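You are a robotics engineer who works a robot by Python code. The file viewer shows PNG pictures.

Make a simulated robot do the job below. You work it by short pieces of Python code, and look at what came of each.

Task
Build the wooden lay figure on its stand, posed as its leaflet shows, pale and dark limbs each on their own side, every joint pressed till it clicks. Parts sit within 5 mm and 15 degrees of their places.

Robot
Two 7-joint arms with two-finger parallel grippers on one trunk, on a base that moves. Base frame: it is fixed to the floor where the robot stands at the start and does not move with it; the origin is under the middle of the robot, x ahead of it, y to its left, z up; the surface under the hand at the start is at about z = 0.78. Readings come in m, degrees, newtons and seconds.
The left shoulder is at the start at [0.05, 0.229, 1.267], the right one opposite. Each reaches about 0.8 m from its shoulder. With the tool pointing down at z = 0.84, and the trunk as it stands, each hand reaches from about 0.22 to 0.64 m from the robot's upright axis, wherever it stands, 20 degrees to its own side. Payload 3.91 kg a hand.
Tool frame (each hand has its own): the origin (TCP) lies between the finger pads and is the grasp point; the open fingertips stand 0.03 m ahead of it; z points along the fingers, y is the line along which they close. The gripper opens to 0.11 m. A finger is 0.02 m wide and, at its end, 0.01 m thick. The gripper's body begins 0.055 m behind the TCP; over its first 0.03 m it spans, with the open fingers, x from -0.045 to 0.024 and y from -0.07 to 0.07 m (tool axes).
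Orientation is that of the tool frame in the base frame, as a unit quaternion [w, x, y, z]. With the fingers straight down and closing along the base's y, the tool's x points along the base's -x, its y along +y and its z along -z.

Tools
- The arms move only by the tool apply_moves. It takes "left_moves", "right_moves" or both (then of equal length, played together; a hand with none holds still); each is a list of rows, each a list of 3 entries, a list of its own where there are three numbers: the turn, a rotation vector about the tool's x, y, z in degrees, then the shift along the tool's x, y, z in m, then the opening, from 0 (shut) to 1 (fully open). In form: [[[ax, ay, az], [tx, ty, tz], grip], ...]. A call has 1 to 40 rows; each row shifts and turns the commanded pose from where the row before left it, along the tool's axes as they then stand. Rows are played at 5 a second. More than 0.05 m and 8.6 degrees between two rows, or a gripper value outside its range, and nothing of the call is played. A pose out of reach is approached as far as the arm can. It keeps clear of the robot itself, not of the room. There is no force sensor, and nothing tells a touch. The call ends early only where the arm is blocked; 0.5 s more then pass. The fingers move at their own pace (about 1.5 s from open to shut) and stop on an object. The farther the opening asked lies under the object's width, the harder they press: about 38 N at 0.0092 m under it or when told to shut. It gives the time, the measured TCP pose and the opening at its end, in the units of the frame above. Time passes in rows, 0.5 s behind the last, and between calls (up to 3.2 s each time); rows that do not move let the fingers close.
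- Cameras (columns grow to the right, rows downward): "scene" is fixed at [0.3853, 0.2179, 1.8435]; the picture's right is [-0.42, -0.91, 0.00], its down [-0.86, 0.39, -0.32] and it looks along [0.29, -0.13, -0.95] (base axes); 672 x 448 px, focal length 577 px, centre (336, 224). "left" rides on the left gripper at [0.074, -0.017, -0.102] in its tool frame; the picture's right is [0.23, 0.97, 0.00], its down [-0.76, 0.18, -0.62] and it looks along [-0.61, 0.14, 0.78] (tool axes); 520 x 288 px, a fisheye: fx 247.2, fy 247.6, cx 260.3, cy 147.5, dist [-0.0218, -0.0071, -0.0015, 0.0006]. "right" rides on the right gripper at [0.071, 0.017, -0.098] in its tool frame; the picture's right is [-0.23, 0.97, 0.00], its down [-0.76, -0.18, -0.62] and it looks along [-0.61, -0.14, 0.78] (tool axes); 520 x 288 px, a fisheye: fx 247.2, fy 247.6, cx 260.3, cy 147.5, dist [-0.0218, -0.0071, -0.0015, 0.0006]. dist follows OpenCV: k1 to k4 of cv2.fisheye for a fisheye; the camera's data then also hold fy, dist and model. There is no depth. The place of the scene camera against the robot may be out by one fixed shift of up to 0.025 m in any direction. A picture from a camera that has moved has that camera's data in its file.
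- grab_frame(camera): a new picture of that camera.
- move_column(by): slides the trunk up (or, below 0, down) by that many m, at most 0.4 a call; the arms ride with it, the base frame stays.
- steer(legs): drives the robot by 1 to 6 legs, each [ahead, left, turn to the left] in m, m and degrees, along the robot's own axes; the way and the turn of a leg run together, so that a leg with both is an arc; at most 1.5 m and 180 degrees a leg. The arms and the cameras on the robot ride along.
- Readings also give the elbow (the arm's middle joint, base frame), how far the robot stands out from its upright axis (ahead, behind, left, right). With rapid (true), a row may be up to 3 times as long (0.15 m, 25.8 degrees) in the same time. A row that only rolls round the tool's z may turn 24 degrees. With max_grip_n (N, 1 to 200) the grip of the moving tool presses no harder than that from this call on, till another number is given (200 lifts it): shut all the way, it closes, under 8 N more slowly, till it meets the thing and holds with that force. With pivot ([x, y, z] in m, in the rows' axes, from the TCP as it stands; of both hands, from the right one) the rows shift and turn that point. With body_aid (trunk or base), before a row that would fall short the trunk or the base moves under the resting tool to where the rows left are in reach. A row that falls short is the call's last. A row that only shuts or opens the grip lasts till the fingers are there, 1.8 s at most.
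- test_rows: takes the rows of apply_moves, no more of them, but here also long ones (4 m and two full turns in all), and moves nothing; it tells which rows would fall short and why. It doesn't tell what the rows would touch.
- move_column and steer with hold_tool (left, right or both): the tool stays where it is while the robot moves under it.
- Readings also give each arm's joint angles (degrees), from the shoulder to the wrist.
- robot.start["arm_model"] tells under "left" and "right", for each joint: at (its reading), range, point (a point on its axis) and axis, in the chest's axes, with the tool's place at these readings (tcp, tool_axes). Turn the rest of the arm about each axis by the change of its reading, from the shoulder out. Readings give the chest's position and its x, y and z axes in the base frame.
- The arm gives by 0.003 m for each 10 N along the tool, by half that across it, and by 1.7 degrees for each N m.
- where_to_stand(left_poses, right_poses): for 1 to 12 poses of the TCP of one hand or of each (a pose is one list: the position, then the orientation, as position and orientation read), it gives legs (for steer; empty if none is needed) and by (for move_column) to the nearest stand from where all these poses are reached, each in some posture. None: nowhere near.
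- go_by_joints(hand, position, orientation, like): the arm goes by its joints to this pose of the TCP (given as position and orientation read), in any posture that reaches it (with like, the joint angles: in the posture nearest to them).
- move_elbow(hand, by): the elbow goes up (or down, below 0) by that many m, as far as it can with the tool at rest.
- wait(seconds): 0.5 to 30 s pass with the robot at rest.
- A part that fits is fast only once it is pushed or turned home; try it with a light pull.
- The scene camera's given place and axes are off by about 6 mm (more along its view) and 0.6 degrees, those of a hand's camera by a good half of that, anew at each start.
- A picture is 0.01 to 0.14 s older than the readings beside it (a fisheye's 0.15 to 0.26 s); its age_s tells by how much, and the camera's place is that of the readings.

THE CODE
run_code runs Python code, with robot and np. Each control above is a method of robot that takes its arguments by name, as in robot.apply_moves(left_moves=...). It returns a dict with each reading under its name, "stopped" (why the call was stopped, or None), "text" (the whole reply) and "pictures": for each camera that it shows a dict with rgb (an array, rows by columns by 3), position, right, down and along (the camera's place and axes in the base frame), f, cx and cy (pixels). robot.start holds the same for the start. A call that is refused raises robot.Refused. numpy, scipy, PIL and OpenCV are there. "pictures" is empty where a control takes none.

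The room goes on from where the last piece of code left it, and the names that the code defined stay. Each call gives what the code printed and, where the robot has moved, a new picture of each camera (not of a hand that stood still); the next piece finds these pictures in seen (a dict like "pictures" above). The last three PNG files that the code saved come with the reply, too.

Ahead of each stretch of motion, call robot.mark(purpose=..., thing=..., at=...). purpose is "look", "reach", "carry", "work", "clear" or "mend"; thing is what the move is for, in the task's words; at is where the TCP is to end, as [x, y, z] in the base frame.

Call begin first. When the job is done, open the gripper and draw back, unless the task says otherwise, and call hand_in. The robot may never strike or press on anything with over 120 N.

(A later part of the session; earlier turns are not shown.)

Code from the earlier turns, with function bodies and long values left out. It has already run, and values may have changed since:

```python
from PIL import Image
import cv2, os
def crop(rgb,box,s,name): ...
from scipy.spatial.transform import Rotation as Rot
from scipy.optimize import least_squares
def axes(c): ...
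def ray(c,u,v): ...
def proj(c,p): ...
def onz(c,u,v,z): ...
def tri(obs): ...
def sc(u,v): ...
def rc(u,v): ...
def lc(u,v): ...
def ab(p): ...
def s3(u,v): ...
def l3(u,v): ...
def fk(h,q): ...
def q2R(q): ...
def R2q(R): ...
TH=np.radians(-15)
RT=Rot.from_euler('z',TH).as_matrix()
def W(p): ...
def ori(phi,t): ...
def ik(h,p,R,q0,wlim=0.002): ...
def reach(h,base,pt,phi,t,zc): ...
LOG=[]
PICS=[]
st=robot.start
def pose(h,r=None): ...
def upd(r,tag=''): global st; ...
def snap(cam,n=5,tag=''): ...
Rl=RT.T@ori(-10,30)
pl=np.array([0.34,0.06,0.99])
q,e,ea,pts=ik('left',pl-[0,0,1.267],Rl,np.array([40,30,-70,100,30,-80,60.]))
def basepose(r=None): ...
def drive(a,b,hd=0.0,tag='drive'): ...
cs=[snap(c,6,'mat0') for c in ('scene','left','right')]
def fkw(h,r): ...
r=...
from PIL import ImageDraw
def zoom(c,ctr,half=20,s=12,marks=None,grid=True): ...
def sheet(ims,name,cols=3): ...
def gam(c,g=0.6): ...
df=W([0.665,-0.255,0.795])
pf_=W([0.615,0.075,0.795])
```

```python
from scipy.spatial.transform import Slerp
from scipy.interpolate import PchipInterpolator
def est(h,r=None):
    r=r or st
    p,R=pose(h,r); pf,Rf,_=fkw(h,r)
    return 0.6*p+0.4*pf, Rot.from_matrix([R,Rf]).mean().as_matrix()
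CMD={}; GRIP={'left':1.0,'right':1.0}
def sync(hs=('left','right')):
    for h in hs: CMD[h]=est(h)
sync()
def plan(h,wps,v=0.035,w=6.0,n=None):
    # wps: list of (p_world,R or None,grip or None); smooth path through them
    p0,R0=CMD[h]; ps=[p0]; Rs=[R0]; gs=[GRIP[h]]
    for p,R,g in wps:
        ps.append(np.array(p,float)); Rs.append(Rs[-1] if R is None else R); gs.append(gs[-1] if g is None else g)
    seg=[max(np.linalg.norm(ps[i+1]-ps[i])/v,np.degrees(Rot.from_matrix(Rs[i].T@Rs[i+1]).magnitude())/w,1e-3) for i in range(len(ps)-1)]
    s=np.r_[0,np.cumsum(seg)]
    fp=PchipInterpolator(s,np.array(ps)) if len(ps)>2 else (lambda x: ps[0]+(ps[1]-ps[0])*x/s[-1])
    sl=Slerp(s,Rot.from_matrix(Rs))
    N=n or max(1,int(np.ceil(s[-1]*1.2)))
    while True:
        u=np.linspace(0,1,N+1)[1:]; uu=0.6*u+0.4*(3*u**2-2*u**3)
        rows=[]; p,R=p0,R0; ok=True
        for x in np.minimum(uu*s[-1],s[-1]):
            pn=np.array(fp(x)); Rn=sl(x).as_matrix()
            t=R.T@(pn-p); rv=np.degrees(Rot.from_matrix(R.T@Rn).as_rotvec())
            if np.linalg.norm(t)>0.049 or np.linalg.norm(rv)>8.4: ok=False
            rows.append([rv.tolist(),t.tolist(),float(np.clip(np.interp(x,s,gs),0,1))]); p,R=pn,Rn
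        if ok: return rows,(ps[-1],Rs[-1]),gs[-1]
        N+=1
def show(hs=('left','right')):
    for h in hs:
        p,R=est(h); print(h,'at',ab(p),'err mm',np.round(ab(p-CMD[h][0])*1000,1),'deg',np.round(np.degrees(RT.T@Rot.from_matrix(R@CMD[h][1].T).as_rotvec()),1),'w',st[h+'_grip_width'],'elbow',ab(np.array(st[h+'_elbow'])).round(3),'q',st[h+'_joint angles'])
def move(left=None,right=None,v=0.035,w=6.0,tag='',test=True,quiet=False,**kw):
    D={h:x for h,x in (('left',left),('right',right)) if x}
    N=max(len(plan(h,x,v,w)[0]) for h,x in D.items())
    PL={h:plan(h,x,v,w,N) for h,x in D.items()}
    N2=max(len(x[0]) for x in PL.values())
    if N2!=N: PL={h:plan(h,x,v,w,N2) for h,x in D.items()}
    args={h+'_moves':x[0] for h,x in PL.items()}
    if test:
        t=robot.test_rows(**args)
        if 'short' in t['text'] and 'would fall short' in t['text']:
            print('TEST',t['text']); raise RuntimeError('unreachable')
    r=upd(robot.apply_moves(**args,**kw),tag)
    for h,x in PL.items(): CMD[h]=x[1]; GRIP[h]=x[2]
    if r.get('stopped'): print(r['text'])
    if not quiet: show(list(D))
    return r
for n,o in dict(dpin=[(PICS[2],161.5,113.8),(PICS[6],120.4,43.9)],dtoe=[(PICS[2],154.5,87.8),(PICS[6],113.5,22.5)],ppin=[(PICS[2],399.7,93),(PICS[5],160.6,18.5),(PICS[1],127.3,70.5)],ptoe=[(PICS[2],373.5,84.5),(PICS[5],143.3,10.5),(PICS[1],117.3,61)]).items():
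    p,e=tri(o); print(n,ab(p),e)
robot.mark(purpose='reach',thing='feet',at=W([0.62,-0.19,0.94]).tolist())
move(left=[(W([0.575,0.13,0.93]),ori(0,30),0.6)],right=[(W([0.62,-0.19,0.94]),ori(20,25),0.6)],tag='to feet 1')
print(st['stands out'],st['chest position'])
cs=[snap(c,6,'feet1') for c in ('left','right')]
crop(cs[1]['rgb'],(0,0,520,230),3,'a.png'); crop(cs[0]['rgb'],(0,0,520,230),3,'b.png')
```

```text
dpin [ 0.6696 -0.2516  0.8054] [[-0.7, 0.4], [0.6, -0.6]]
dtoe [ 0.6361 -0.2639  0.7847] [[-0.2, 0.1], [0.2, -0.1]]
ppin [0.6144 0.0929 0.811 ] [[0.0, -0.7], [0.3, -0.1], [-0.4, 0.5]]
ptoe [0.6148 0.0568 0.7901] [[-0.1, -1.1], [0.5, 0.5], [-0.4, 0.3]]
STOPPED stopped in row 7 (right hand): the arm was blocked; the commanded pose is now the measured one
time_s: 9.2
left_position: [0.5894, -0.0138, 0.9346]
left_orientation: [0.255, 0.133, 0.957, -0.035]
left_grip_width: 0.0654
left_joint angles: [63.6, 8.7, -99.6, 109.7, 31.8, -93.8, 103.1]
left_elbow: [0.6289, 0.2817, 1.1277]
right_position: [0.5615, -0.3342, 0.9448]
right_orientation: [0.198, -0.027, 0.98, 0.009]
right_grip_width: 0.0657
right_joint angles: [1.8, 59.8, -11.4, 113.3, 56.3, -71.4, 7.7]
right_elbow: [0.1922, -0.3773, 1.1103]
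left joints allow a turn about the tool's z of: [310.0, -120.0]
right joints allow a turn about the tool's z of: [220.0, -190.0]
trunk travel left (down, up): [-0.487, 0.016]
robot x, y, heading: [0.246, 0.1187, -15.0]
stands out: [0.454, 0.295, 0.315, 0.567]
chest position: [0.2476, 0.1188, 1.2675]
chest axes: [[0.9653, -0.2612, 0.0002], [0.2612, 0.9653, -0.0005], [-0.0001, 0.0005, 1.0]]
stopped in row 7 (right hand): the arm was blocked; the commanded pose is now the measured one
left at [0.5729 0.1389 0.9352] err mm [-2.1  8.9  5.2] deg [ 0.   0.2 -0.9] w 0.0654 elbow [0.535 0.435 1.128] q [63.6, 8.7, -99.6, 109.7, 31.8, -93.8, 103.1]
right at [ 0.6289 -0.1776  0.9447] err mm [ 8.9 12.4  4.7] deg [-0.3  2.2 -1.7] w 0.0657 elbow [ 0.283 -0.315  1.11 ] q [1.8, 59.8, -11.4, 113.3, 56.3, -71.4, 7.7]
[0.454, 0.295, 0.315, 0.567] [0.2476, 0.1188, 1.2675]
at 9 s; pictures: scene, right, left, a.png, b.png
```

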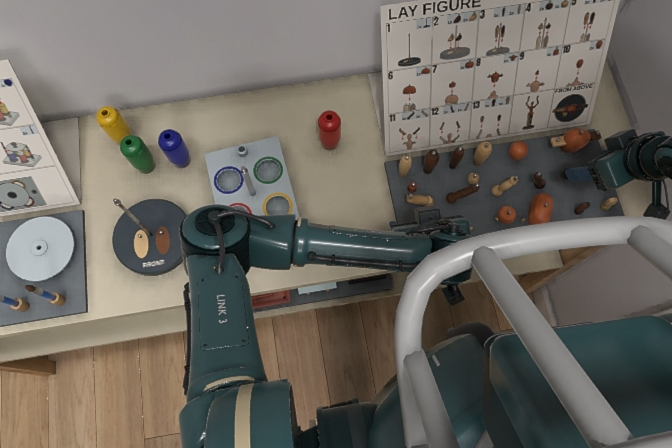

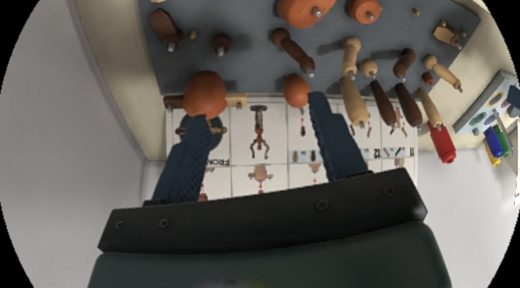

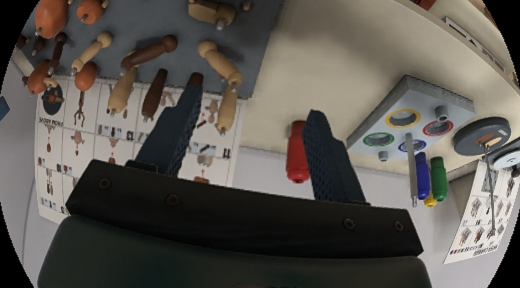

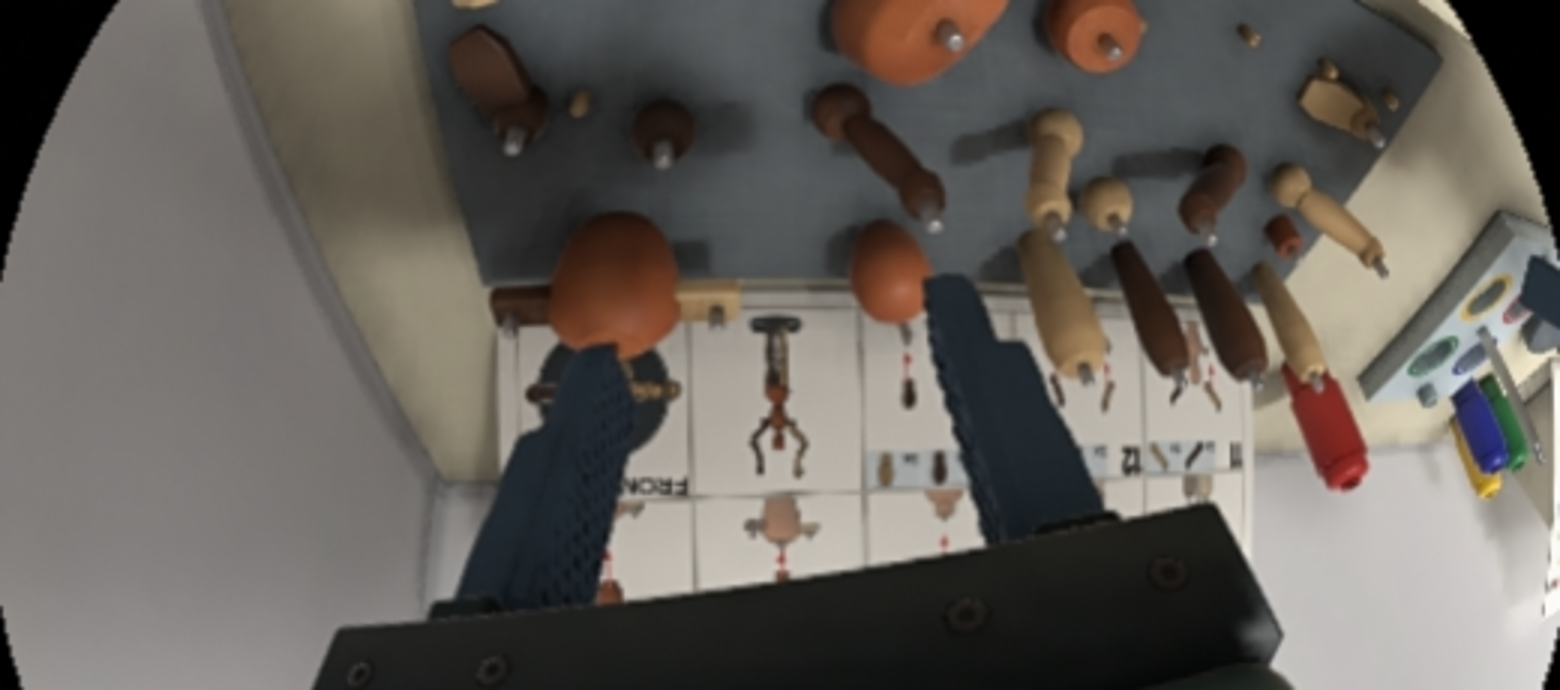

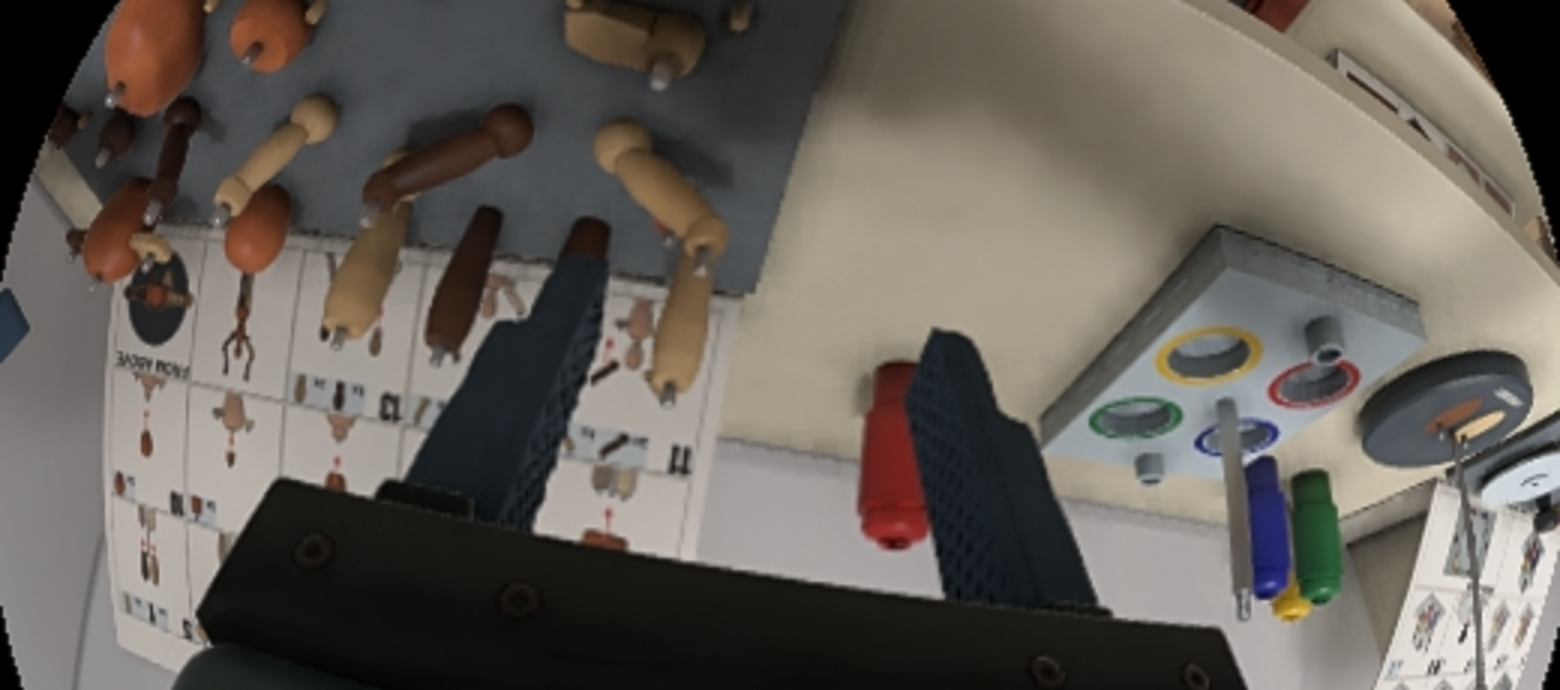

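```python
def drive(a,b,hd=0.0,tag='drive',**kw):
    c,th=basepose(); tgt=W([a,b,0])[:2]; dth=TH+np.radians(hd)-th
    if abs(dth)<np.radians(0.4): dth=0.
    d=tgt-c[:2]; ang=-(th+dth/2)
    v=np.array([[np.cos(ang),-np.sin(ang)],[np.sin(ang),np.cos(ang)]])@d/np.sinc(dth/2/np.pi)
    r=upd(robot.steer(legs=[[float(v[0]),float(v[1]),float(np.degrees(dth))]],**kw),tag)
    c,th=basepose(); print('base',ab(c),np.degrees(th-TH),r['robot x, y, heading'],r['stands out']); sync()
    return r
robot.mark(purpose='mend',thing='right elbow off the wall',at=W([0.63,-0.085,0.945]).tolist())
drive(0.21,0.27,hold_tool='left')
GRIP={'left':0.6,'right':0.6}
show()
cs=[snap(c,6,'feet2') for c in ('left','right')]
crop(cs[1]['rgb'],(0,0,520,230),3,'a.png')
```

```text
base [0.21   0.269  1.2663] -0.14104890095899142 [0.2709, 0.2022, -15.2] [0.455, 0.295, 0.295, 0.568]
left at [0.5736 0.1375 0.9349] err mm [0. 0. 0.] deg [0. 0. 0.] w 0.0654 elbow [0.525 0.437 1.119] q [61.9, -7.9, -97.9, 92.3, 32.8, -94.0, 101.4]
right at [ 0.6312 -0.0874  0.9445] err mm [0. 0. 0.] deg [0. 0. 0.] w 0.0657 elbow [ 0.286 -0.226  1.109] q [2.1, 59.8, -11.4, 113.3, 56.4, -71.6, 7.7]
at 12 s; pictures: scene, right, a.png
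```

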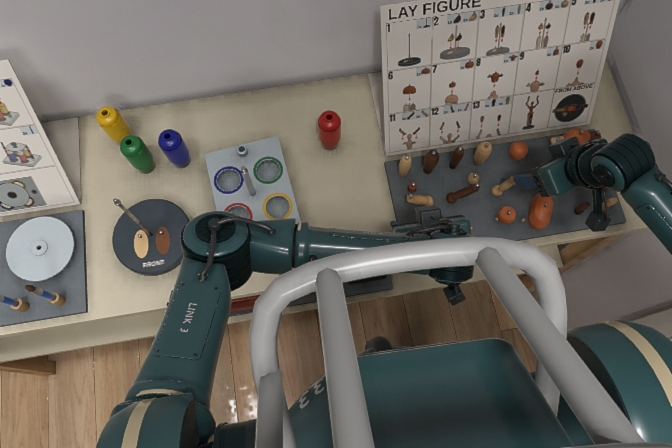

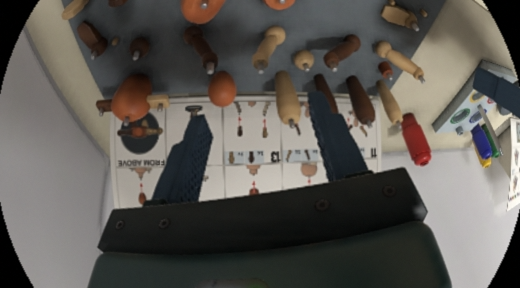

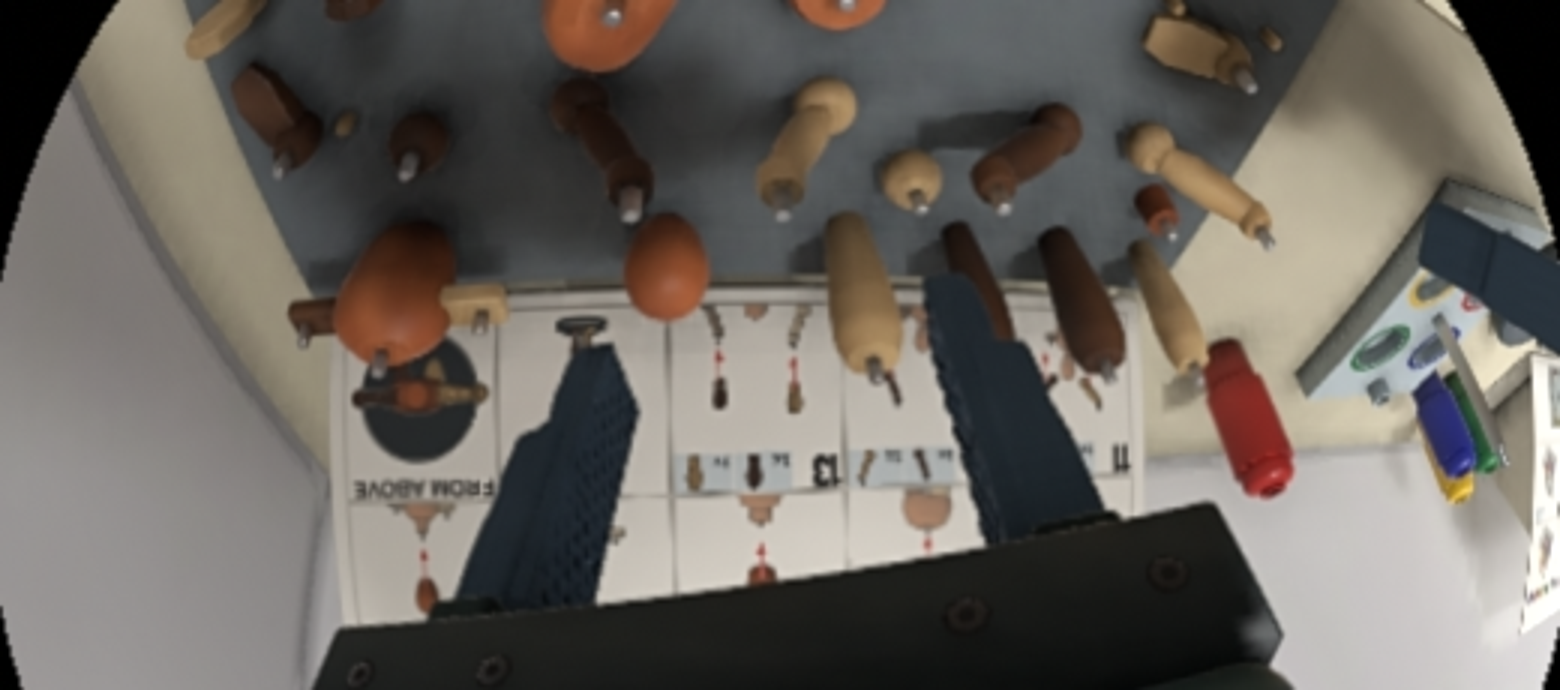

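```python
for c in PICS:
    if c['cam']!='scene':
        r=LOG[c['log']][1]; C=np.array(r['chest axes']).T; pf,Rf,_=fkw(c['cam'],r)
        print(c['id'],c['cam'],'in chest',C.T@(c['position']-r['chest position']),'tcp in chest',C.T@(c['tcp']-r['chest position']),'| cam-tcp',c['R'].T@(c['position']-c['tcp']),'cam-fk',Rf.T@(c['position']-pf))
OBS={}
def addobs(i,d,s=3.,off=(0,0)):
    for n,(x,y) in d.items(): OBS[(i,n)]=np.array([off[0]+x/s-.5,off[1]+y/s-.5])
addobs(8,dict(dfoot=(513,147),dknee=(662,159),pelvis=(953,42),waist=(1115,50),dfore=(934,224),pfore=(1058,233),pknee=(1120,228),dupper=(1210,240),pupper=(1383,273),pfoot=(1377,140),pthigh=(1088,378),dshin=(1180,385),dthigh=(1257,381),pshin=(1318,386),chp=(717,321),chd=(510,328)))
addobs(10,dict(dfoot=(280,171),dknee=(406,172),pelvis=(612,16),dfore=(630,214),pfore=(783,213),pknee=(921,207),dupper=(1004,209),pupper=(1270,242),pfoot=(1249,87),neck=(1173,236),pthigh=(878,377),dthigh=(1110,376),pshin=(1198,382),chp=(480,327),chn=(378,371),chd=(303,341)))
addobs(6,dict(dfoot=(362.7,133.2),dknee=(461,110),dfore=(613,36),pknee=(911,39),neck=(1183,22),pthigh=(901,168),dshin=(1043,150),dthigh=(1166,138),pshin=(1273,129),chp=(531,238),chn=(436,282),chd=(383,290)))
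addobs(7,dict(pfoot=(660,81),pupper=(701,268),dupper=(367,219),pfore=(219,219),dfore=(151,217),waist=(246,60),pelvis=(112,101),dknee=(101,160),pthigh=(337,345),dshin=(436,360),pshin=(668,402),neck=(669,242),chn=(94,286)))
addobs(5,dict(pfoot=(483,57),pupper=(539,188),dupper=(319,191),pfore=(223,211),dfore=(177,213),waist=(227,94),pelvis=(139,132),pthigh=(319,293),pshin=(550,312)))
addobs(2,dict(dfoot=(208,377),dknee=(339,399),pelvis=(553,260),waist=(756,250),dfore=(562,443),pfore=(702,448),pknee=(839,462),dupper=(908,440),pupper=(1204,459),pfoot=(1160,294),pthigh=(798,625),chp=(396,567),chn=(286,597)),4.,(110,20))
addobs(1,dict(waist=(340,238),pfoot=(639,355),pfore=(258,377),dfore=(197,344),dupper=(382,419),pthigh=(298,552),pelvis=(220,211),dknee=(150,288)),5.)
addobs(0,dict(waist=(695,513),pfoot=(286,578),pfore=(729,340),dfore=(845,321),dupper=(537,377),pknee=(526,328),pthigh=(583,176),pupper=(205,431),chn=(1058,107),chp=(941,149),dshin=(451,194),dthigh=(319,213),pshin=(184,236),neck=(216,372)),5.,(370,110))
EXT={k:np.zeros(6) for k in ('left','right','scene')}; DP={}
def cal(c,e=None,dp=None):
    e=EXT[c['cam']] if e is None else e
    dp=DP.get(c['id'],np.zeros(6)) if dp is None else dp
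    A=axes(c); A2=Rot.from_rotvec(dp[3:]).as_matrix()@A@Rot.from_rotvec(e[3:]).as_matrix()
    d=dict(c); d['position']=c['position']+A@e[:3]+dp[:3]; d['right'],d['down'],d['along']=A2.T
    return d
PTS={}
def BA(sp=0.0005,sr=0.06,verbose=True):
    names=sorted({n for i,n in OBS}); names=[n for n in names if sum(1 for i,m in OBS if m==n)>1]
    ids=sorted({i for i,n in OBS if n in names})
    x0=[EXT['left'],EXT['right'],EXT['scene']]+[DP.get(i,np.zeros(6)) for i in ids]+[PTS[n] if n in PTS else tri([(cal(PICS[i]),*uv) for (i,m),uv in OBS.items() if m==n])[0] for n in names]
    x0=np.concatenate(x0); ni={n:k for k,n in enumerate(names)}
    by={i:[(ni[n],uv) for (j,n),uv in OBS.items() if j==i and n in ni] for i in ids}
    def un(x): return dict(left=x[:6],right=x[6:12],scene=x[12:18]),x[18:18+6*len(ids)].reshape(-1,6),x[18+6*len(ids):].reshape(-1,3)
    def f(x,det=False):
        E,D,X=un(x); res=[]; out={}
        for k,i in enumerate(ids):
            c=cal(PICS[i],E[PICS[i]['cam']],D[k]); e=proj(c,X[[a for a,b in by[i]]])-np.array([b for a,b in by[i]])
            out[i]=e; res.append(e.ravel()/0.4)
            s=1e-2 if PICS[i]['cam']=='scene' else 1
            res.append(D[k]/np.r_[[sp*s]*3,[np.radians(sr*s)]*3])
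        for k in ('left','right'): res.append(E[k]/np.r_[[0.003]*3,[np.radians(0.4)]*3])
        res.append(E['scene']/np.r_[[0.02]*3,[np.radians(0.7)]*3])
        return out if det else np.concatenate(res)
    s=least_squares(f,x0,x_scale=1e-3,loss='soft_l1',f_scale=2)
    E,D,X=un(s.x); EXT.update(E); DP.update({i:D[k] for k,i in enumerate(ids)}); PTS.update({n:X[k] for n,k in ni.items()})
    cov=np.linalg.inv(s.jac.T@s.jac); sd=np.sqrt(np.diag(cov))
    if verbose:
        for k,n in enumerate(('left','right','scene')): print(n,np.round(E[n][:3]*1000,2),np.round(np.degrees(E[n][3:]),2),'sd',np.round(sd[6*k:6*k+3]*1000,2),np.round(np.degrees(sd[6*k+3:6*k+6]),2))
        out=f(s.x,True)
        for k,i in enumerate(ids):
            e=out[i]; bad=[(names[by[i][j][0]],np.round(e[j],1).tolist()) for j in range(len(e)) if np.linalg.norm(e[j])>0.9]
            print(i,PICS[i]['cam'],'rms',round(np.sqrt((e**2).mean()),2),np.round(D[k][:3]*1000,2),np.round(np.degrees(D[k][3:]),2),bad)
    return names
for n in BA(): print(n,ab(PTS[n]))
```

```text
1 left in chest [ 0.4286  0.144  -0.056 ] tcp in chest [ 0.5011  0.1617 -0.1587] | cam-tcp [ 0.0725 -0.0176 -0.1027] cam-fk [ 0.0738 -0.0168 -0.1028]
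2 right in chest [ 0.4459 -0.2357 -0.1666] tcp in chest [ 0.5193 -0.2521 -0.2649] | cam-tcp [ 0.0734  0.0166 -0.0983] cam-fk [ 0.0727  0.0164 -0.0986]
3 left in chest [ 0.2241  0.064  -0.2253] tcp in chest [ 0.3387  0.0593 -0.2773] | cam-tcp [ 0.0722 -0.0156 -0.102 ] cam-fk [ 0.0727 -0.017  -0.1019]
5 left in chest [ 0.2237  0.0634 -0.2265] tcp in chest [ 0.3401  0.0614 -0.278 ] | cam-tcp [ 0.0733 -0.0187 -0.1023] cam-fk [ 0.0733 -0.0179 -0.1023]
6 right in chest [ 0.4478 -0.2357 -0.1671] tcp in chest [ 0.5199 -0.2524 -0.2655] | cam-tcp [ 0.0721  0.0167 -0.0984] cam-fk [ 0.0708  0.0162 -0.0984]
7 left in chest [ 0.249  -0.0539 -0.2789] tcp in chest [ 0.3645 -0.0386 -0.333 ] | cam-tcp [ 0.0731 -0.0166 -0.1043] cam-fk [ 0.0737 -0.0162 -0.1031]
8 right in chest [ 0.3174 -0.3725 -0.2583] tcp in chest [ 0.4213 -0.3551 -0.323 ] | cam-tcp [ 0.0708  0.0167 -0.0998] cam-fk [ 0.0709  0.0173 -0.0999]
9 left in chest [ 0.2493 -0.1467 -0.2783] tcp in chest [ 0.3645 -0.1307 -0.3314] | cam-tcp [ 0.0733 -0.0175 -0.1033] cam-fk [ 0.072  -0.0178 -0.1027]
10 right in chest [ 0.3192 -0.3732 -0.2577] tcp in chest [ 0.4218 -0.3555 -0.322 ] | cam-tcp [ 0.0699  0.0163 -0.0991] cam-fk [ 0.0707  0.0163 -0.0989]
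left [-0.28  0.93 -0.05] [-0.01 -0.03 -0.13] sd [1.82 1.74 1.72] [0.23 0.18 0.17]
right [ -0.5   -0.82 -11.95] [-0.24  0.03 -0.16] sd [1.61 1.49 1.44] [0.2  0.16 0.17]
scene [-4.99  8.08 18.58] [-0.33  0.12 -0.02] sd [7.27 8.51 5.93] [0.46 0.41 0.2 ]
0 scene rms 0.24 [ 0.  0. -0.] [ 0.  0. -0.] []
1 left rms 0.32 [-0.21 -0.07 -0.05] [-0.    0.03 -0.03] []
2 right rms 0.27 [ 0.92 -0.16  0.32] [ 0.01 -0.07 -0.03] [('dupper', [0.5, 0.8])]
5 left rms 0.39 [-0.05  0.07  0.59] [-0.06 -0.02  0.  ] []
6 right rms 0.19 [-0.19 -0.03  0.08] [0.01 0.01 0.01] []
7 left rms 0.35 [ 0.25 -0.05 -0.36] [0.02 0.01 0.03] [('pthigh', [0.1, -1.0])]
8 right rms 0.29 [-0.13 -0.05 -0.52] [-0.03  0.02  0.  ] []
10 right rms 0.24 [-0.36  0.28 -0.03] [-0.    0.02  0.01] []
chd [ 0.7315 -0.2603  0.8395]
chn [ 0.7306 -0.2202  0.858 ]
chp [ 0.7306 -0.1813  0.8398]
dfoot [ 0.6634 -0.251   0.816 ]
dfore [ 0.6621 -0.1193  0.8559]
dknee [ 0.6722 -0.2011  0.8161]
dshin [0.7298 0.0145 0.869 ]
dthigh [0.73   0.0644 0.8674]
dupper [ 0.6614 -0.0048  0.8494]
neck [0.6955 0.1024 0.816 ]
pelvis [ 0.6068 -0.1236  0.8394]
pfoot [0.6116 0.0944 0.8169]
pfore [ 0.6623 -0.0756  0.8558]
pknee [ 0.6931 -0.0172  0.8164]
pshin [0.7293 0.1132 0.8691]
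pthigh [ 0.7288 -0.0354  0.8681]
pupper [0.6613 0.1182 0.8489]
waist [ 0.6094 -0.06    0.8201]
at 12 s; pictures: none, as the robot has not moved
```

```python
# nominal camera in tool frame, as the mean over all pictures
def nominal():
    global NOM
    NOM={}
    for h in ('left','right'):
        ps=[];Rs=[]
        for c in PICS:
            if c['cam']==h:
                p,R=est(h,LOG[c['log']][1]); ps.append(R.T@(c['position']-p)); Rs.append(R.T@axes(c))
        NOM[h]=(np.mean(ps,0),Rot.from_matrix(Rs).mean().as_matrix())
nominal(); print(NOM)
def toolcam(h,c=None):
    c=dict(c or PICS[1 if h=='left' else 2]); p,A=NOM[h]; e=EXT[h]
    c['position']=p+A@e[:3]; c['right'],c['down'],c['along']=(A@Rot.from_rotvec(e[3:]).as_matrix()).T
    return c
ims=[]
for i in (2,10,1,7):
    c=PICS[i]; tc=toolcam(c['cam'],c); w=c['grip']/2
    for s in (-1,1):
        pts=np.array([[x,s*(w+d),z] for x in (-0.01,0.01) for d in (0,0.01) for z in (0.03,)]+[[x,s*w,z] for x in (-0.01,0.01) for z in (0.02,0.01,0,-0.01,-0.02)])
        uv=proj(tc,pts); ims.append(zoom(gam(c,0.55),proj(tc,[0,s*(w+.003),0.012]),32,6,uv))
sheet(ims,'a.png',4)
```

```text
{'left': (array([ 0.073 , -0.0172, -0.1028]), array([[ 0.2272, -0.7616, -0.6069],
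       [ 0.9738,  0.1781,  0.1412],
       [ 0.0005, -0.6231,  0.7822]])), 'right': (array([ 0.0715,  0.0166, -0.0989]), array([[-0.2272, -0.7619, -0.6066],
       [ 0.9738, -0.1777, -0.1416],
       [ 0.0001, -0.6229,  0.7823]]))}
at 12 s; pictures: a.png
```

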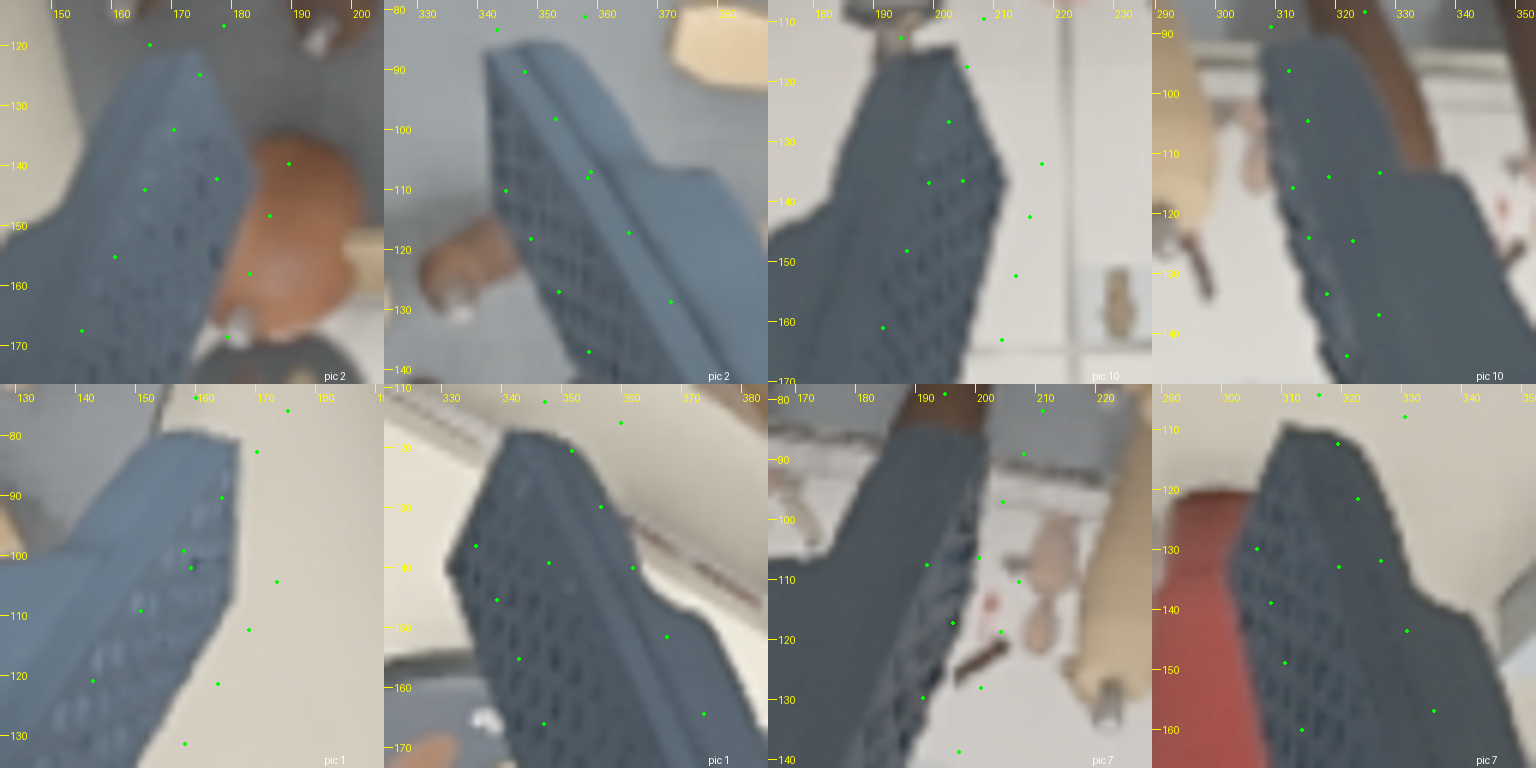

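```python
FOBS=[(2,-1,1,174.5,121),(2,-1,-1,184.3,142.3),(2,1,1,341.2,86.3),(2,1,-1,342.8,113),(10,-1,1,203.8,114),(10,-1,-1,212.5,136.7),(10,1,1,307.2,91.8),
(1,-1,1,167.5,80.7),(1,-1,-1,166.7,107.2),(1,1,1,341,117),(1,1,-1,330.5,140.2),(7,-1,1,202.5,85.5),(7,1,1,310.3,108.8),(7,1,-1,300.5,133)]
FP=np.array([0.01,0.03,0.0,0.0])
def toolcam(h,c=None,e=None):
    c=dict(c or PICS[1 if h=='left' else 2]); p,A=NOM[h]; e=EXT[h] if e is None else e
    c['position']=p+A@e[:3]; c['right'],c['down'],c['along']=(A@Rot.from_rotvec(e[3:]).as_matrix()).T
    return c
def BA(sp=0.0005,sr=0.06,verbose=True):
    global FP
    names=sorted({n for i,n in OBS}); names=[n for n in names if sum(1 for i,m in OBS if m==n)>1]
    ids=sorted({i for i,n in OBS if n in names})
    x0=[EXT['left'],EXT['right'],EXT['scene'],FP]+[DP.get(i,np.zeros(6)) for i in ids]+[PTS[n] if n in PTS else tri([(cal(PICS[i]),*uv) for (i,m),uv in OBS.items() if m==n])[0] for n in names]
    x0=np.concatenate(x0); ni={n:k for k,n in enumerate(names)}
    by={i:[(ni[n],uv) for (j,n),uv in OBS.items() if j==i and n in ni] for i in ids}
    def un(x): return dict(left=x[:6],right=x[6:12],scene=x[12:18]),x[18:22],x[22:22+6*len(ids)].reshape(-1,6),x[22+6*len(ids):].reshape(-1,3)
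    def f(x,det=False):
        E,F,D,X=un(x); res=[]; out={}
        for k,i in enumerate(ids):
            c=cal(PICS[i],E[PICS[i]['cam']],D[k]); e=proj(c,X[[a for a,b in by[i]]])-np.array([b for a,b in by[i]])
            out[i]=e; res.append(e.ravel()/0.4)
            s=1e-2 if PICS[i]['cam']=='scene' else 1
            res.append(D[k]/np.r_[[sp*s]*3,[np.radians(sr*s)]*3])
        tc={h:toolcam(h,None,E[h]) for h in ('left','right')}
        fe=np.array([proj(tc[PICS[i]['cam']],[sx*F[0]+F[3],s*(PICS[i]['grip']/2+F[2]),F[1]])-[u,v] for i,s,sx,u,v in FOBS]); out['f']=fe
        res.append(fe.ravel()/0.5); res.append((F-[0.01,0.03,0,0])/[0.001,0.002,0.001,0.0005])
        for k in ('left','right'): res.append(E[k]/np.r_[0.003,0.003,0.008,[np.radians(0.4)]*3])
        res.append(E['scene']/np.r_[[0.02]*3,[np.radians(0.7)]*3])
        return out if det else np.concatenate(res)
    s=least_squares(f,x0,x_scale=1e-3,loss='soft_l1',f_scale=2)
    E,FP,D,X=un(s.x); EXT.update(E); DP.update({i:D[k] for k,i in enumerate(ids)}); PTS.update({n:X[k] for n,k in ni.items()})
    cov=np.linalg.inv(s.jac.T@s.jac); sd=np.sqrt(np.diag(cov))
    if verbose:
        for k,n in enumerate(('left','right','scene')): print(n,np.round(E[n][:3]*1000,2),np.round(np.degrees(E[n][3:]),2),'sd',np.round(sd[6*k:6*k+3]*1000,2),np.round(np.degrees(sd[6*k+3:6*k+6]),2))
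        out=f(s.x,True); print('finger',FP,np.round(out['f'],1).tolist())
        for k,i in enumerate(ids):
            e=out[i]; bad=[(names[by[i][j][0]],np.round(e[j],1).tolist()) for j in range(len(e)) if np.linalg.norm(e[j])>0.9]
            print(i,PICS[i]['cam'],'rms',round(np.sqrt((e**2).mean()),2),np.round(D[k][:3]*1000,2),np.round(np.degrees(D[k][3:]),2),bad)
    return names
for n in BA(): print(n,ab(PTS[n]))
```

```text
left [ 3.84 -0.32 -2.55] [-0.02  0.13 -0.28] sd [0.36 1.01 1.15] [0.2  0.12 0.09]
right [  1.95  -1.71 -13.01] [-0.12  0.09 -0.25] sd [0.48 1.04 1.11] [0.19 0.14 0.1 ]
scene [-8.46  9.65 12.94] [-0.42  0.08 -0.15] sd [7.07 8.53 5.02] [0.46 0.4  0.15]
finger [ 0.0096  0.0288  0.0011 -0.0001] [[-0.3, -0.4], [0.5, 0.1], [0.1, 0.5], [-0.1, -0.3], [-0.4, -0.5], [0.3, -0.0], [0.0, 0.6], [0.1, -0.3], [-0.3, 0.1], [0.4, -0.3], [-0.1, -0.6], [0.1, 0.7], [-0.1, 0.0], [0.0, 0.2]]
0 scene rms 0.24 [-0.  0. -0.] [0. 0. 0.] []
1 left rms 0.33 [-0.06  0.14 -0.13] [ 0.03  0.02 -0.01] []
2 right rms 0.26 [ 0.82 -0.2   0.39] [-0.01 -0.07 -0.02] [('dupper', [0.5, 0.8])]
5 left rms 0.4 [-0.34  0.03  0.64] [-0.06 -0.01 -0.03] []
6 right rms 0.18 [-0.29  0.04  0.04] [0.01 0.01 0.01] []
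7 left rms 0.35 [ 0.48 -0.23 -0.27] [ 0.03 -0.    0.01] [('pthigh', [0.1, -1.1])]
8 right rms 0.29 [-0.07 -0.21 -0.52] [-0.04  0.02 -0.  ] []
10 right rms 0.24 [-0.35  0.46 -0.09] [0.   0.02 0.02] []
chd [ 0.7308 -0.2582  0.8384]
chn [ 0.7298 -0.2179  0.8571]
chp [ 0.7298 -0.1789  0.8386]
dfoot [ 0.6624 -0.249   0.8149]
dfore [ 0.6609 -0.1167  0.8548]
dknee [ 0.6711 -0.1989  0.815 ]
dshin [0.7287 0.0178 0.8678]
dthigh [0.7289 0.0681 0.8659]
dupper [ 0.6599 -0.0017  0.8482]
neck [0.694  0.1062 0.8143]
pelvis [ 0.6053 -0.1212  0.8383]
pfoot [0.6096 0.0978 0.8154]
pfore [ 0.6609 -0.0728  0.8547]
pknee [ 0.6918 -0.0141  0.8149]
pshin [0.7281 0.1172 0.8677]
pthigh [ 0.7278 -0.0323  0.8669]
pupper [0.6596 0.122  0.8474]
waist [ 0.6077 -0.0573  0.8189]
at 12 s; pictures: none, as the robot has not moved
```

```python
df=W([0.652,-0.254,0.797]); pf_=W([0.61,0.085,0.797])
C=lambda i: cal(PICS[i])
sheet([zoom(gam(PICS[i],0.5),proj(C(i),df),25,10) for i in (8,10,2)]+[zoom(gam(PICS[i],0.8),proj(C(i),pf_),28 if i==7 else 25,9 if i==7 else 10) for i in (7,10,8)],'a.png')
```

```text
at 12 s; pictures: a.png
```

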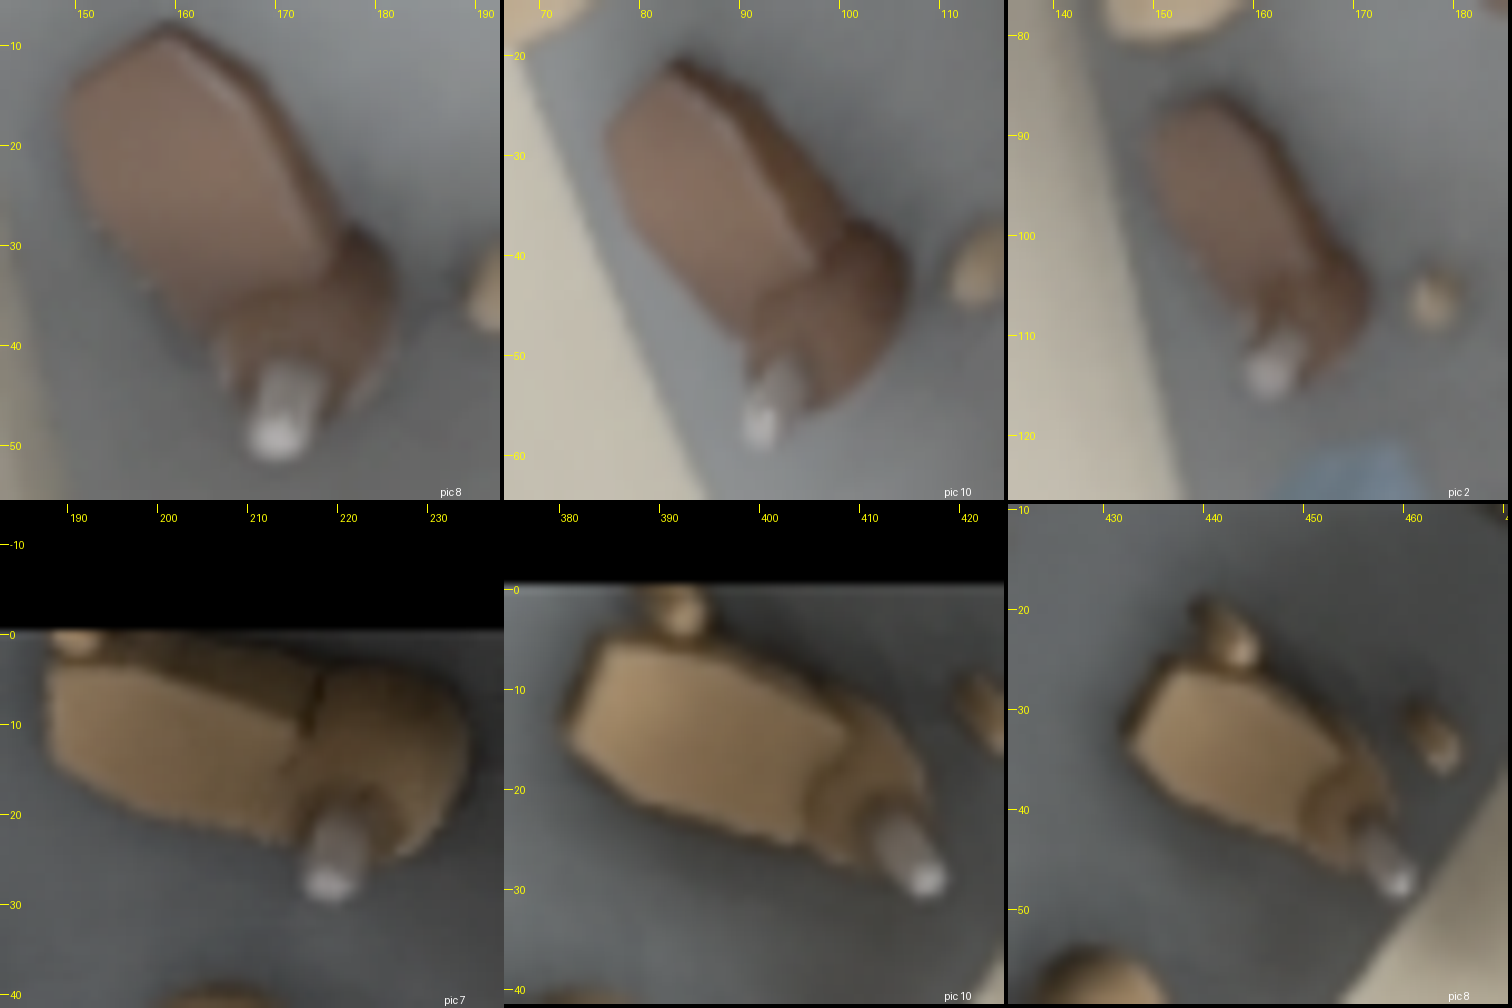

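```python
def T(*o):
    p,e=tri([(C(i),u,v) for i,u,v in o]); return ab(p),np.abs(e).max()
D=dict(A=[(8,149.3,15.3),(10,76.7,27.7),(2,149,91)],B=[(8,159,9.5),(10,83.3,22.5),(2,155,87.7)],Cc=[(8,151.3,25),(10,78.8,37),(2,150.5,98)],D=[(8,167,16.3),(10,89.3,27.7),(2,161,92.5)],E=[(8,164,37.5),(10,90.5,49)],F=[(8,175.3,32),(10,97.3,41),(2,166,103.5)])
for n,o in D.items(): p,e=T(*o); print('d',n,p,p-ab(PTS['dfoot']),e)
D=dict(A=[(7,188.5,4),(10,385,5.5),(8,437.5,26.3)],B=[(7,188.7,14),(10,381,15),(8,433,34)],Cc=[(7,198,3.7),(10,395,6),(8,445,27)],D=[(7,199,19.5),(10,387.5,20.5),(8,437.5,38.8)],E=[(7,216,9.7),(10,408.5,14),(8,453.7,34.7)],F=[(7,215,23.3),(10,404,25.3),(8,449.5,43)])
for n,o in D.items(): p,e=T(*o); print('p',n,p,p-ab(PTS['pfoot']),e)
print('mat corner',T((2,110+1252/4-.5,20+168/4-.5),(1,815/5-.5,255/5-.5),(8,1438/3-.5,58/3-.5)))
print('peg',T((10,392.2,2.3),(8,443.7,24.2),(7,191,0.5),(2,379.3,76.3)))
# overlay tool for bodies of revolution
def outline(c,base,prof,axis=(0,0,1)):
    # prof: list of (r,z); returns silhouette points in pixels
    prof=np.array(prof,float); zz=np.concatenate([np.linspace(prof[i],prof[i+1],6,endpoint=False) for i in range(len(prof)-1)]+[prof[-1:]])
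    ax=np.array(axis,float); ax/=np.linalg.norm(ax); e1=np.cross(ax,[1,0,0.01]); e1/=np.linalg.norm(e1); e2=np.cross(ax,e1)
    th=np.linspace(0,2*np.pi,48,endpoint=False)
    rings=[proj(c,base+ax*z+r*(np.outer(np.cos(th),e1)+np.outer(np.sin(th),e2))) for r,z in zz]
    return rings
def mask_of(ringsets,u0,v0,n,s):
    M=np.zeros((n,n),np.uint8)
    for rings in ringsets:
        for i in range(max(1,len(rings)-1)):
            pts=np.vstack(rings[i:i+2]); pts=((pts-[u0,v0]+.5)*s-.5)*16
            cv2.fillConvexPoly(M,cv2.convexHull(np.round(pts).astype(np.int32)),255,shift=4)
    return M
def zoomov(c,ctr,groups,half=25,s=10,g=0.7,marks=None):
    im=np.array(zoom(gam(c,g),ctr,half,s,marks)); u0=int(round(ctr[0]))-half; v0=int(round(ctr[1]))-half
    cols=[(0,255,0),(0,255,255),(255,0,255),(255,255,0)]
    for k,rs in enumerate(groups):
        M=mask_of(rs,u0,v0,2*half*s,s); cn,_=cv2.findContours(M,cv2.RETR_LIST,cv2.CHAIN_APPROX_NONE)
        for q in cn:
            q=q[:,0]; q=q[(np.arange(len(q))//3)%2==0]; im[q[:,1],q[:,0]]=cols[k%4]
    return Image.fromarray(im)
PIN=[(0.0025,-0.009),(0.0025,-0.001),(0.0016,0.0)]
HEEL=[(0.009,-0.031),(0.011,-0.026),(0.011,-0.02),(0.009,-0.013),(0.006,-0.009)]
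ims=[]
for n,ids in (('dfoot',(8,10,2)),('pfoot',(7,10,5))):
    for i in ids: ims.append(zoomov(PICS[i],proj(C(i),PTS[n]-[0,0,.015]),[[outline(C(i),PTS[n],PIN)],[outline(C(i),PTS[n],HEEL)]],20,12,0.55))
sheet(ims,'a.png')
```

```text
d A [ 0.635  -0.2733  0.7903] [-0.0273 -0.0244 -0.0246] 0.7
d B [ 0.6302 -0.2623  0.7897] [-0.0322 -0.0133 -0.0252] 0.8
d Cc [ 0.645  -0.2713  0.795 ] [-0.0174 -0.0223 -0.0199] 0.7
d D [ 0.6366 -0.253   0.7942] [-0.0257 -0.004  -0.0207] 0.5
d E [ 0.6611 -0.2588  0.7986] [-0.0013 -0.0098 -0.0163] 1.2
d F [ 0.6529 -0.2453  0.7999] [-0.0095  0.0037 -0.015 ] 0.2
p A [0.6031 0.0614 0.7945] [-0.0064 -0.0364 -0.0209] 0.5
p B [0.6165 0.0615 0.7946] [ 0.007  -0.0363 -0.0208] 0.5
p Cc [0.5987 0.072  0.7975] [-0.0109 -0.0259 -0.0179] 0.6
p D [0.6208 0.0728 0.7961] [ 0.0112 -0.0251 -0.0193] 0.7
p E [0.6012 0.0909 0.8018] [-0.0084 -0.007  -0.0136] 0.7
p F [0.6165 0.0912 0.8036] [ 0.007  -0.0066 -0.0118] 0.5
mat corner (array([0.5603, 0.1469, 0.7854]), np.float64(1.1))
peg (array([0.5948, 0.0655, 0.7986]), np.float64(0.7))
at 12 s; pictures: a.png
```

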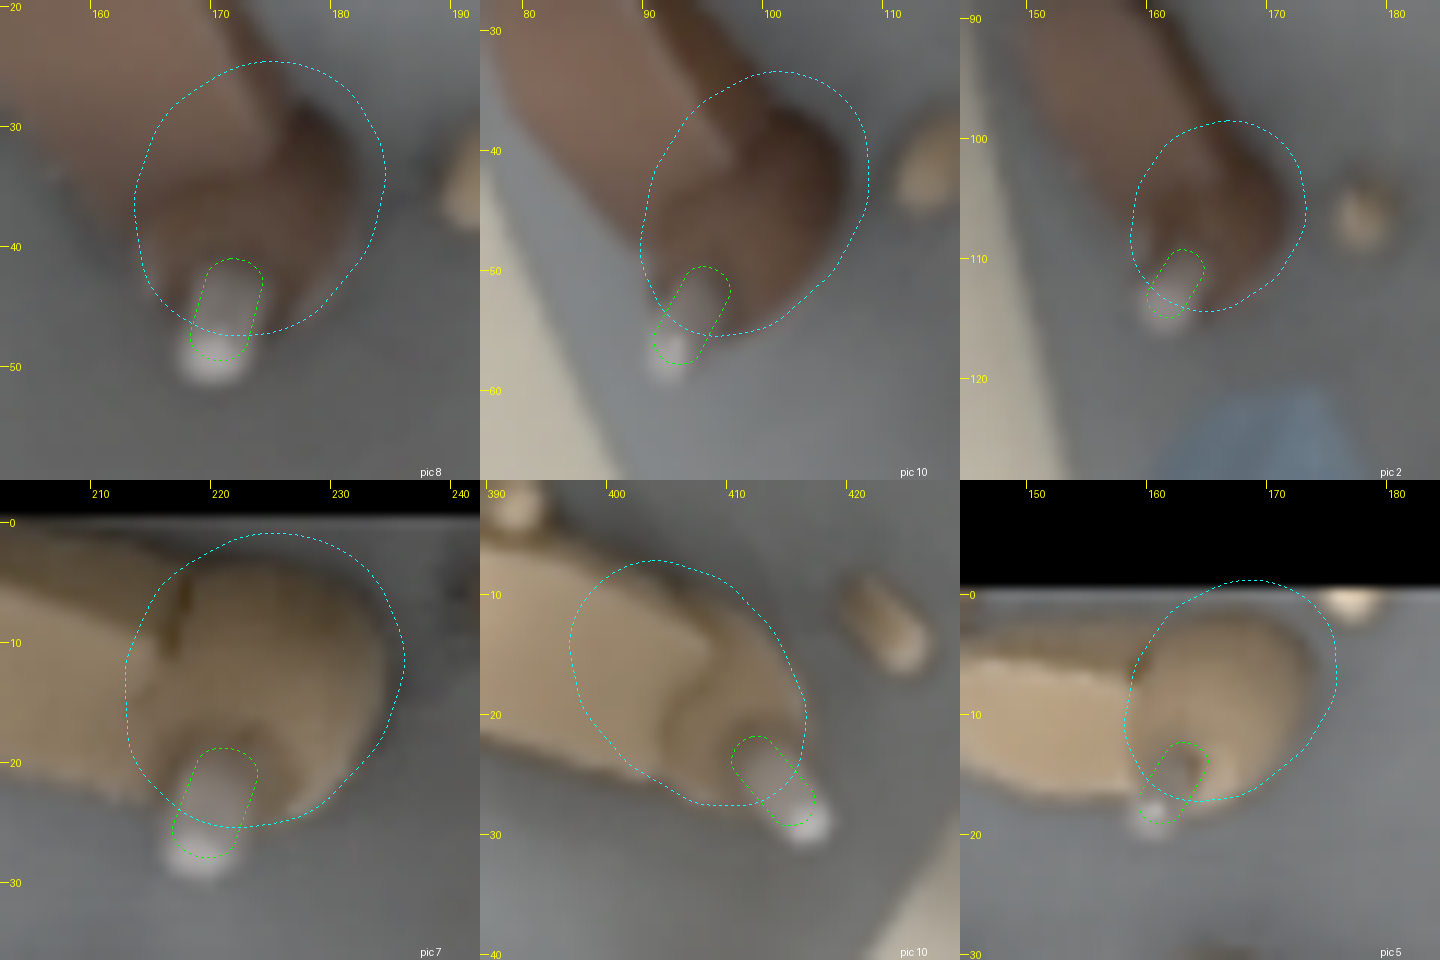

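```python
for i,uv in [(2,(293,122)),(2,(278,120)),(2,(395,500)),(2,(385,503)),(8,(440,481)),(8,(228,0)),(8,(205,0)),(10,(325,468)),(10,(78,75)),(6,(187,25)),(6,(175,32))]:
    print(i,ab(onz(C(i),uv[0]/3-.5,uv[1]/3-.5,0.783)))
def boxpts(x,y,z): return np.array([[a,b,c] for a in x for b in y for c in z])
ED=[(0,1),(0,2),(0,4),(1,3),(1,5),(2,3),(2,6),(3,7),(4,5),(4,6),(5,7),(6,7)]
def drawbox(c,h,r,ctr,half,s,g=0.55):
    im=zoom(gam(c,g),ctr,half,s); d=ImageDraw.Draw(im); u0=int(round(ctr[0]))-half; v0=int(round(ctr[1]))-half
    p,R=est(h,r)
    for B,col in ((boxpts((-.045,.024),(-.07,.07),(-.085,-.055)),'lime'),(boxpts((-.04,.04),(-.04,.04),(-.15,-.135)),'red')):
        uv=(proj(cal(c),B@R.T+p)-[u0,v0]+.5)*s
        for a,b in ED: d.line([*uv[a],*uv[b]],fill=col)
    return im
DP[4]=np.zeros(6)
ims=[drawbox(PICS[4],'right',LOG[PICS[4]['log']][1],(545,80),65,6),drawbox(PICS[4],'left',LOG[PICS[4]['log']][1],(367,265),65,6),drawbox(PICS[5],'right',LOG[PICS[5]['log']][1],(50,210),65,6),drawbox(PICS[3],'right',LOG[PICS[3]['log']][1],(50,210),65,6)]
sheet(ims,'a.png',2)
```

```text
2 [ 0.545 -0.358  0.783]
2 [ 0.5421 -0.3681  0.783 ]
2 [ 0.8039 -0.3604  0.783 ]
2 [ 0.8074 -0.3699  0.783 ]
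8 [ 0.9636 -0.3646  0.783 ]
8 [ 0.599 -0.358  0.783]
8 [ 0.5958 -0.3682  0.783 ]
10 [ 0.9404 -0.3565  0.783 ]
10 [ 0.608  -0.3579  0.783 ]
6 [ 0.5527 -0.3573  0.783 ]
6 [ 0.5511 -0.3681  0.783 ]
at 12 s; pictures: a.png
```

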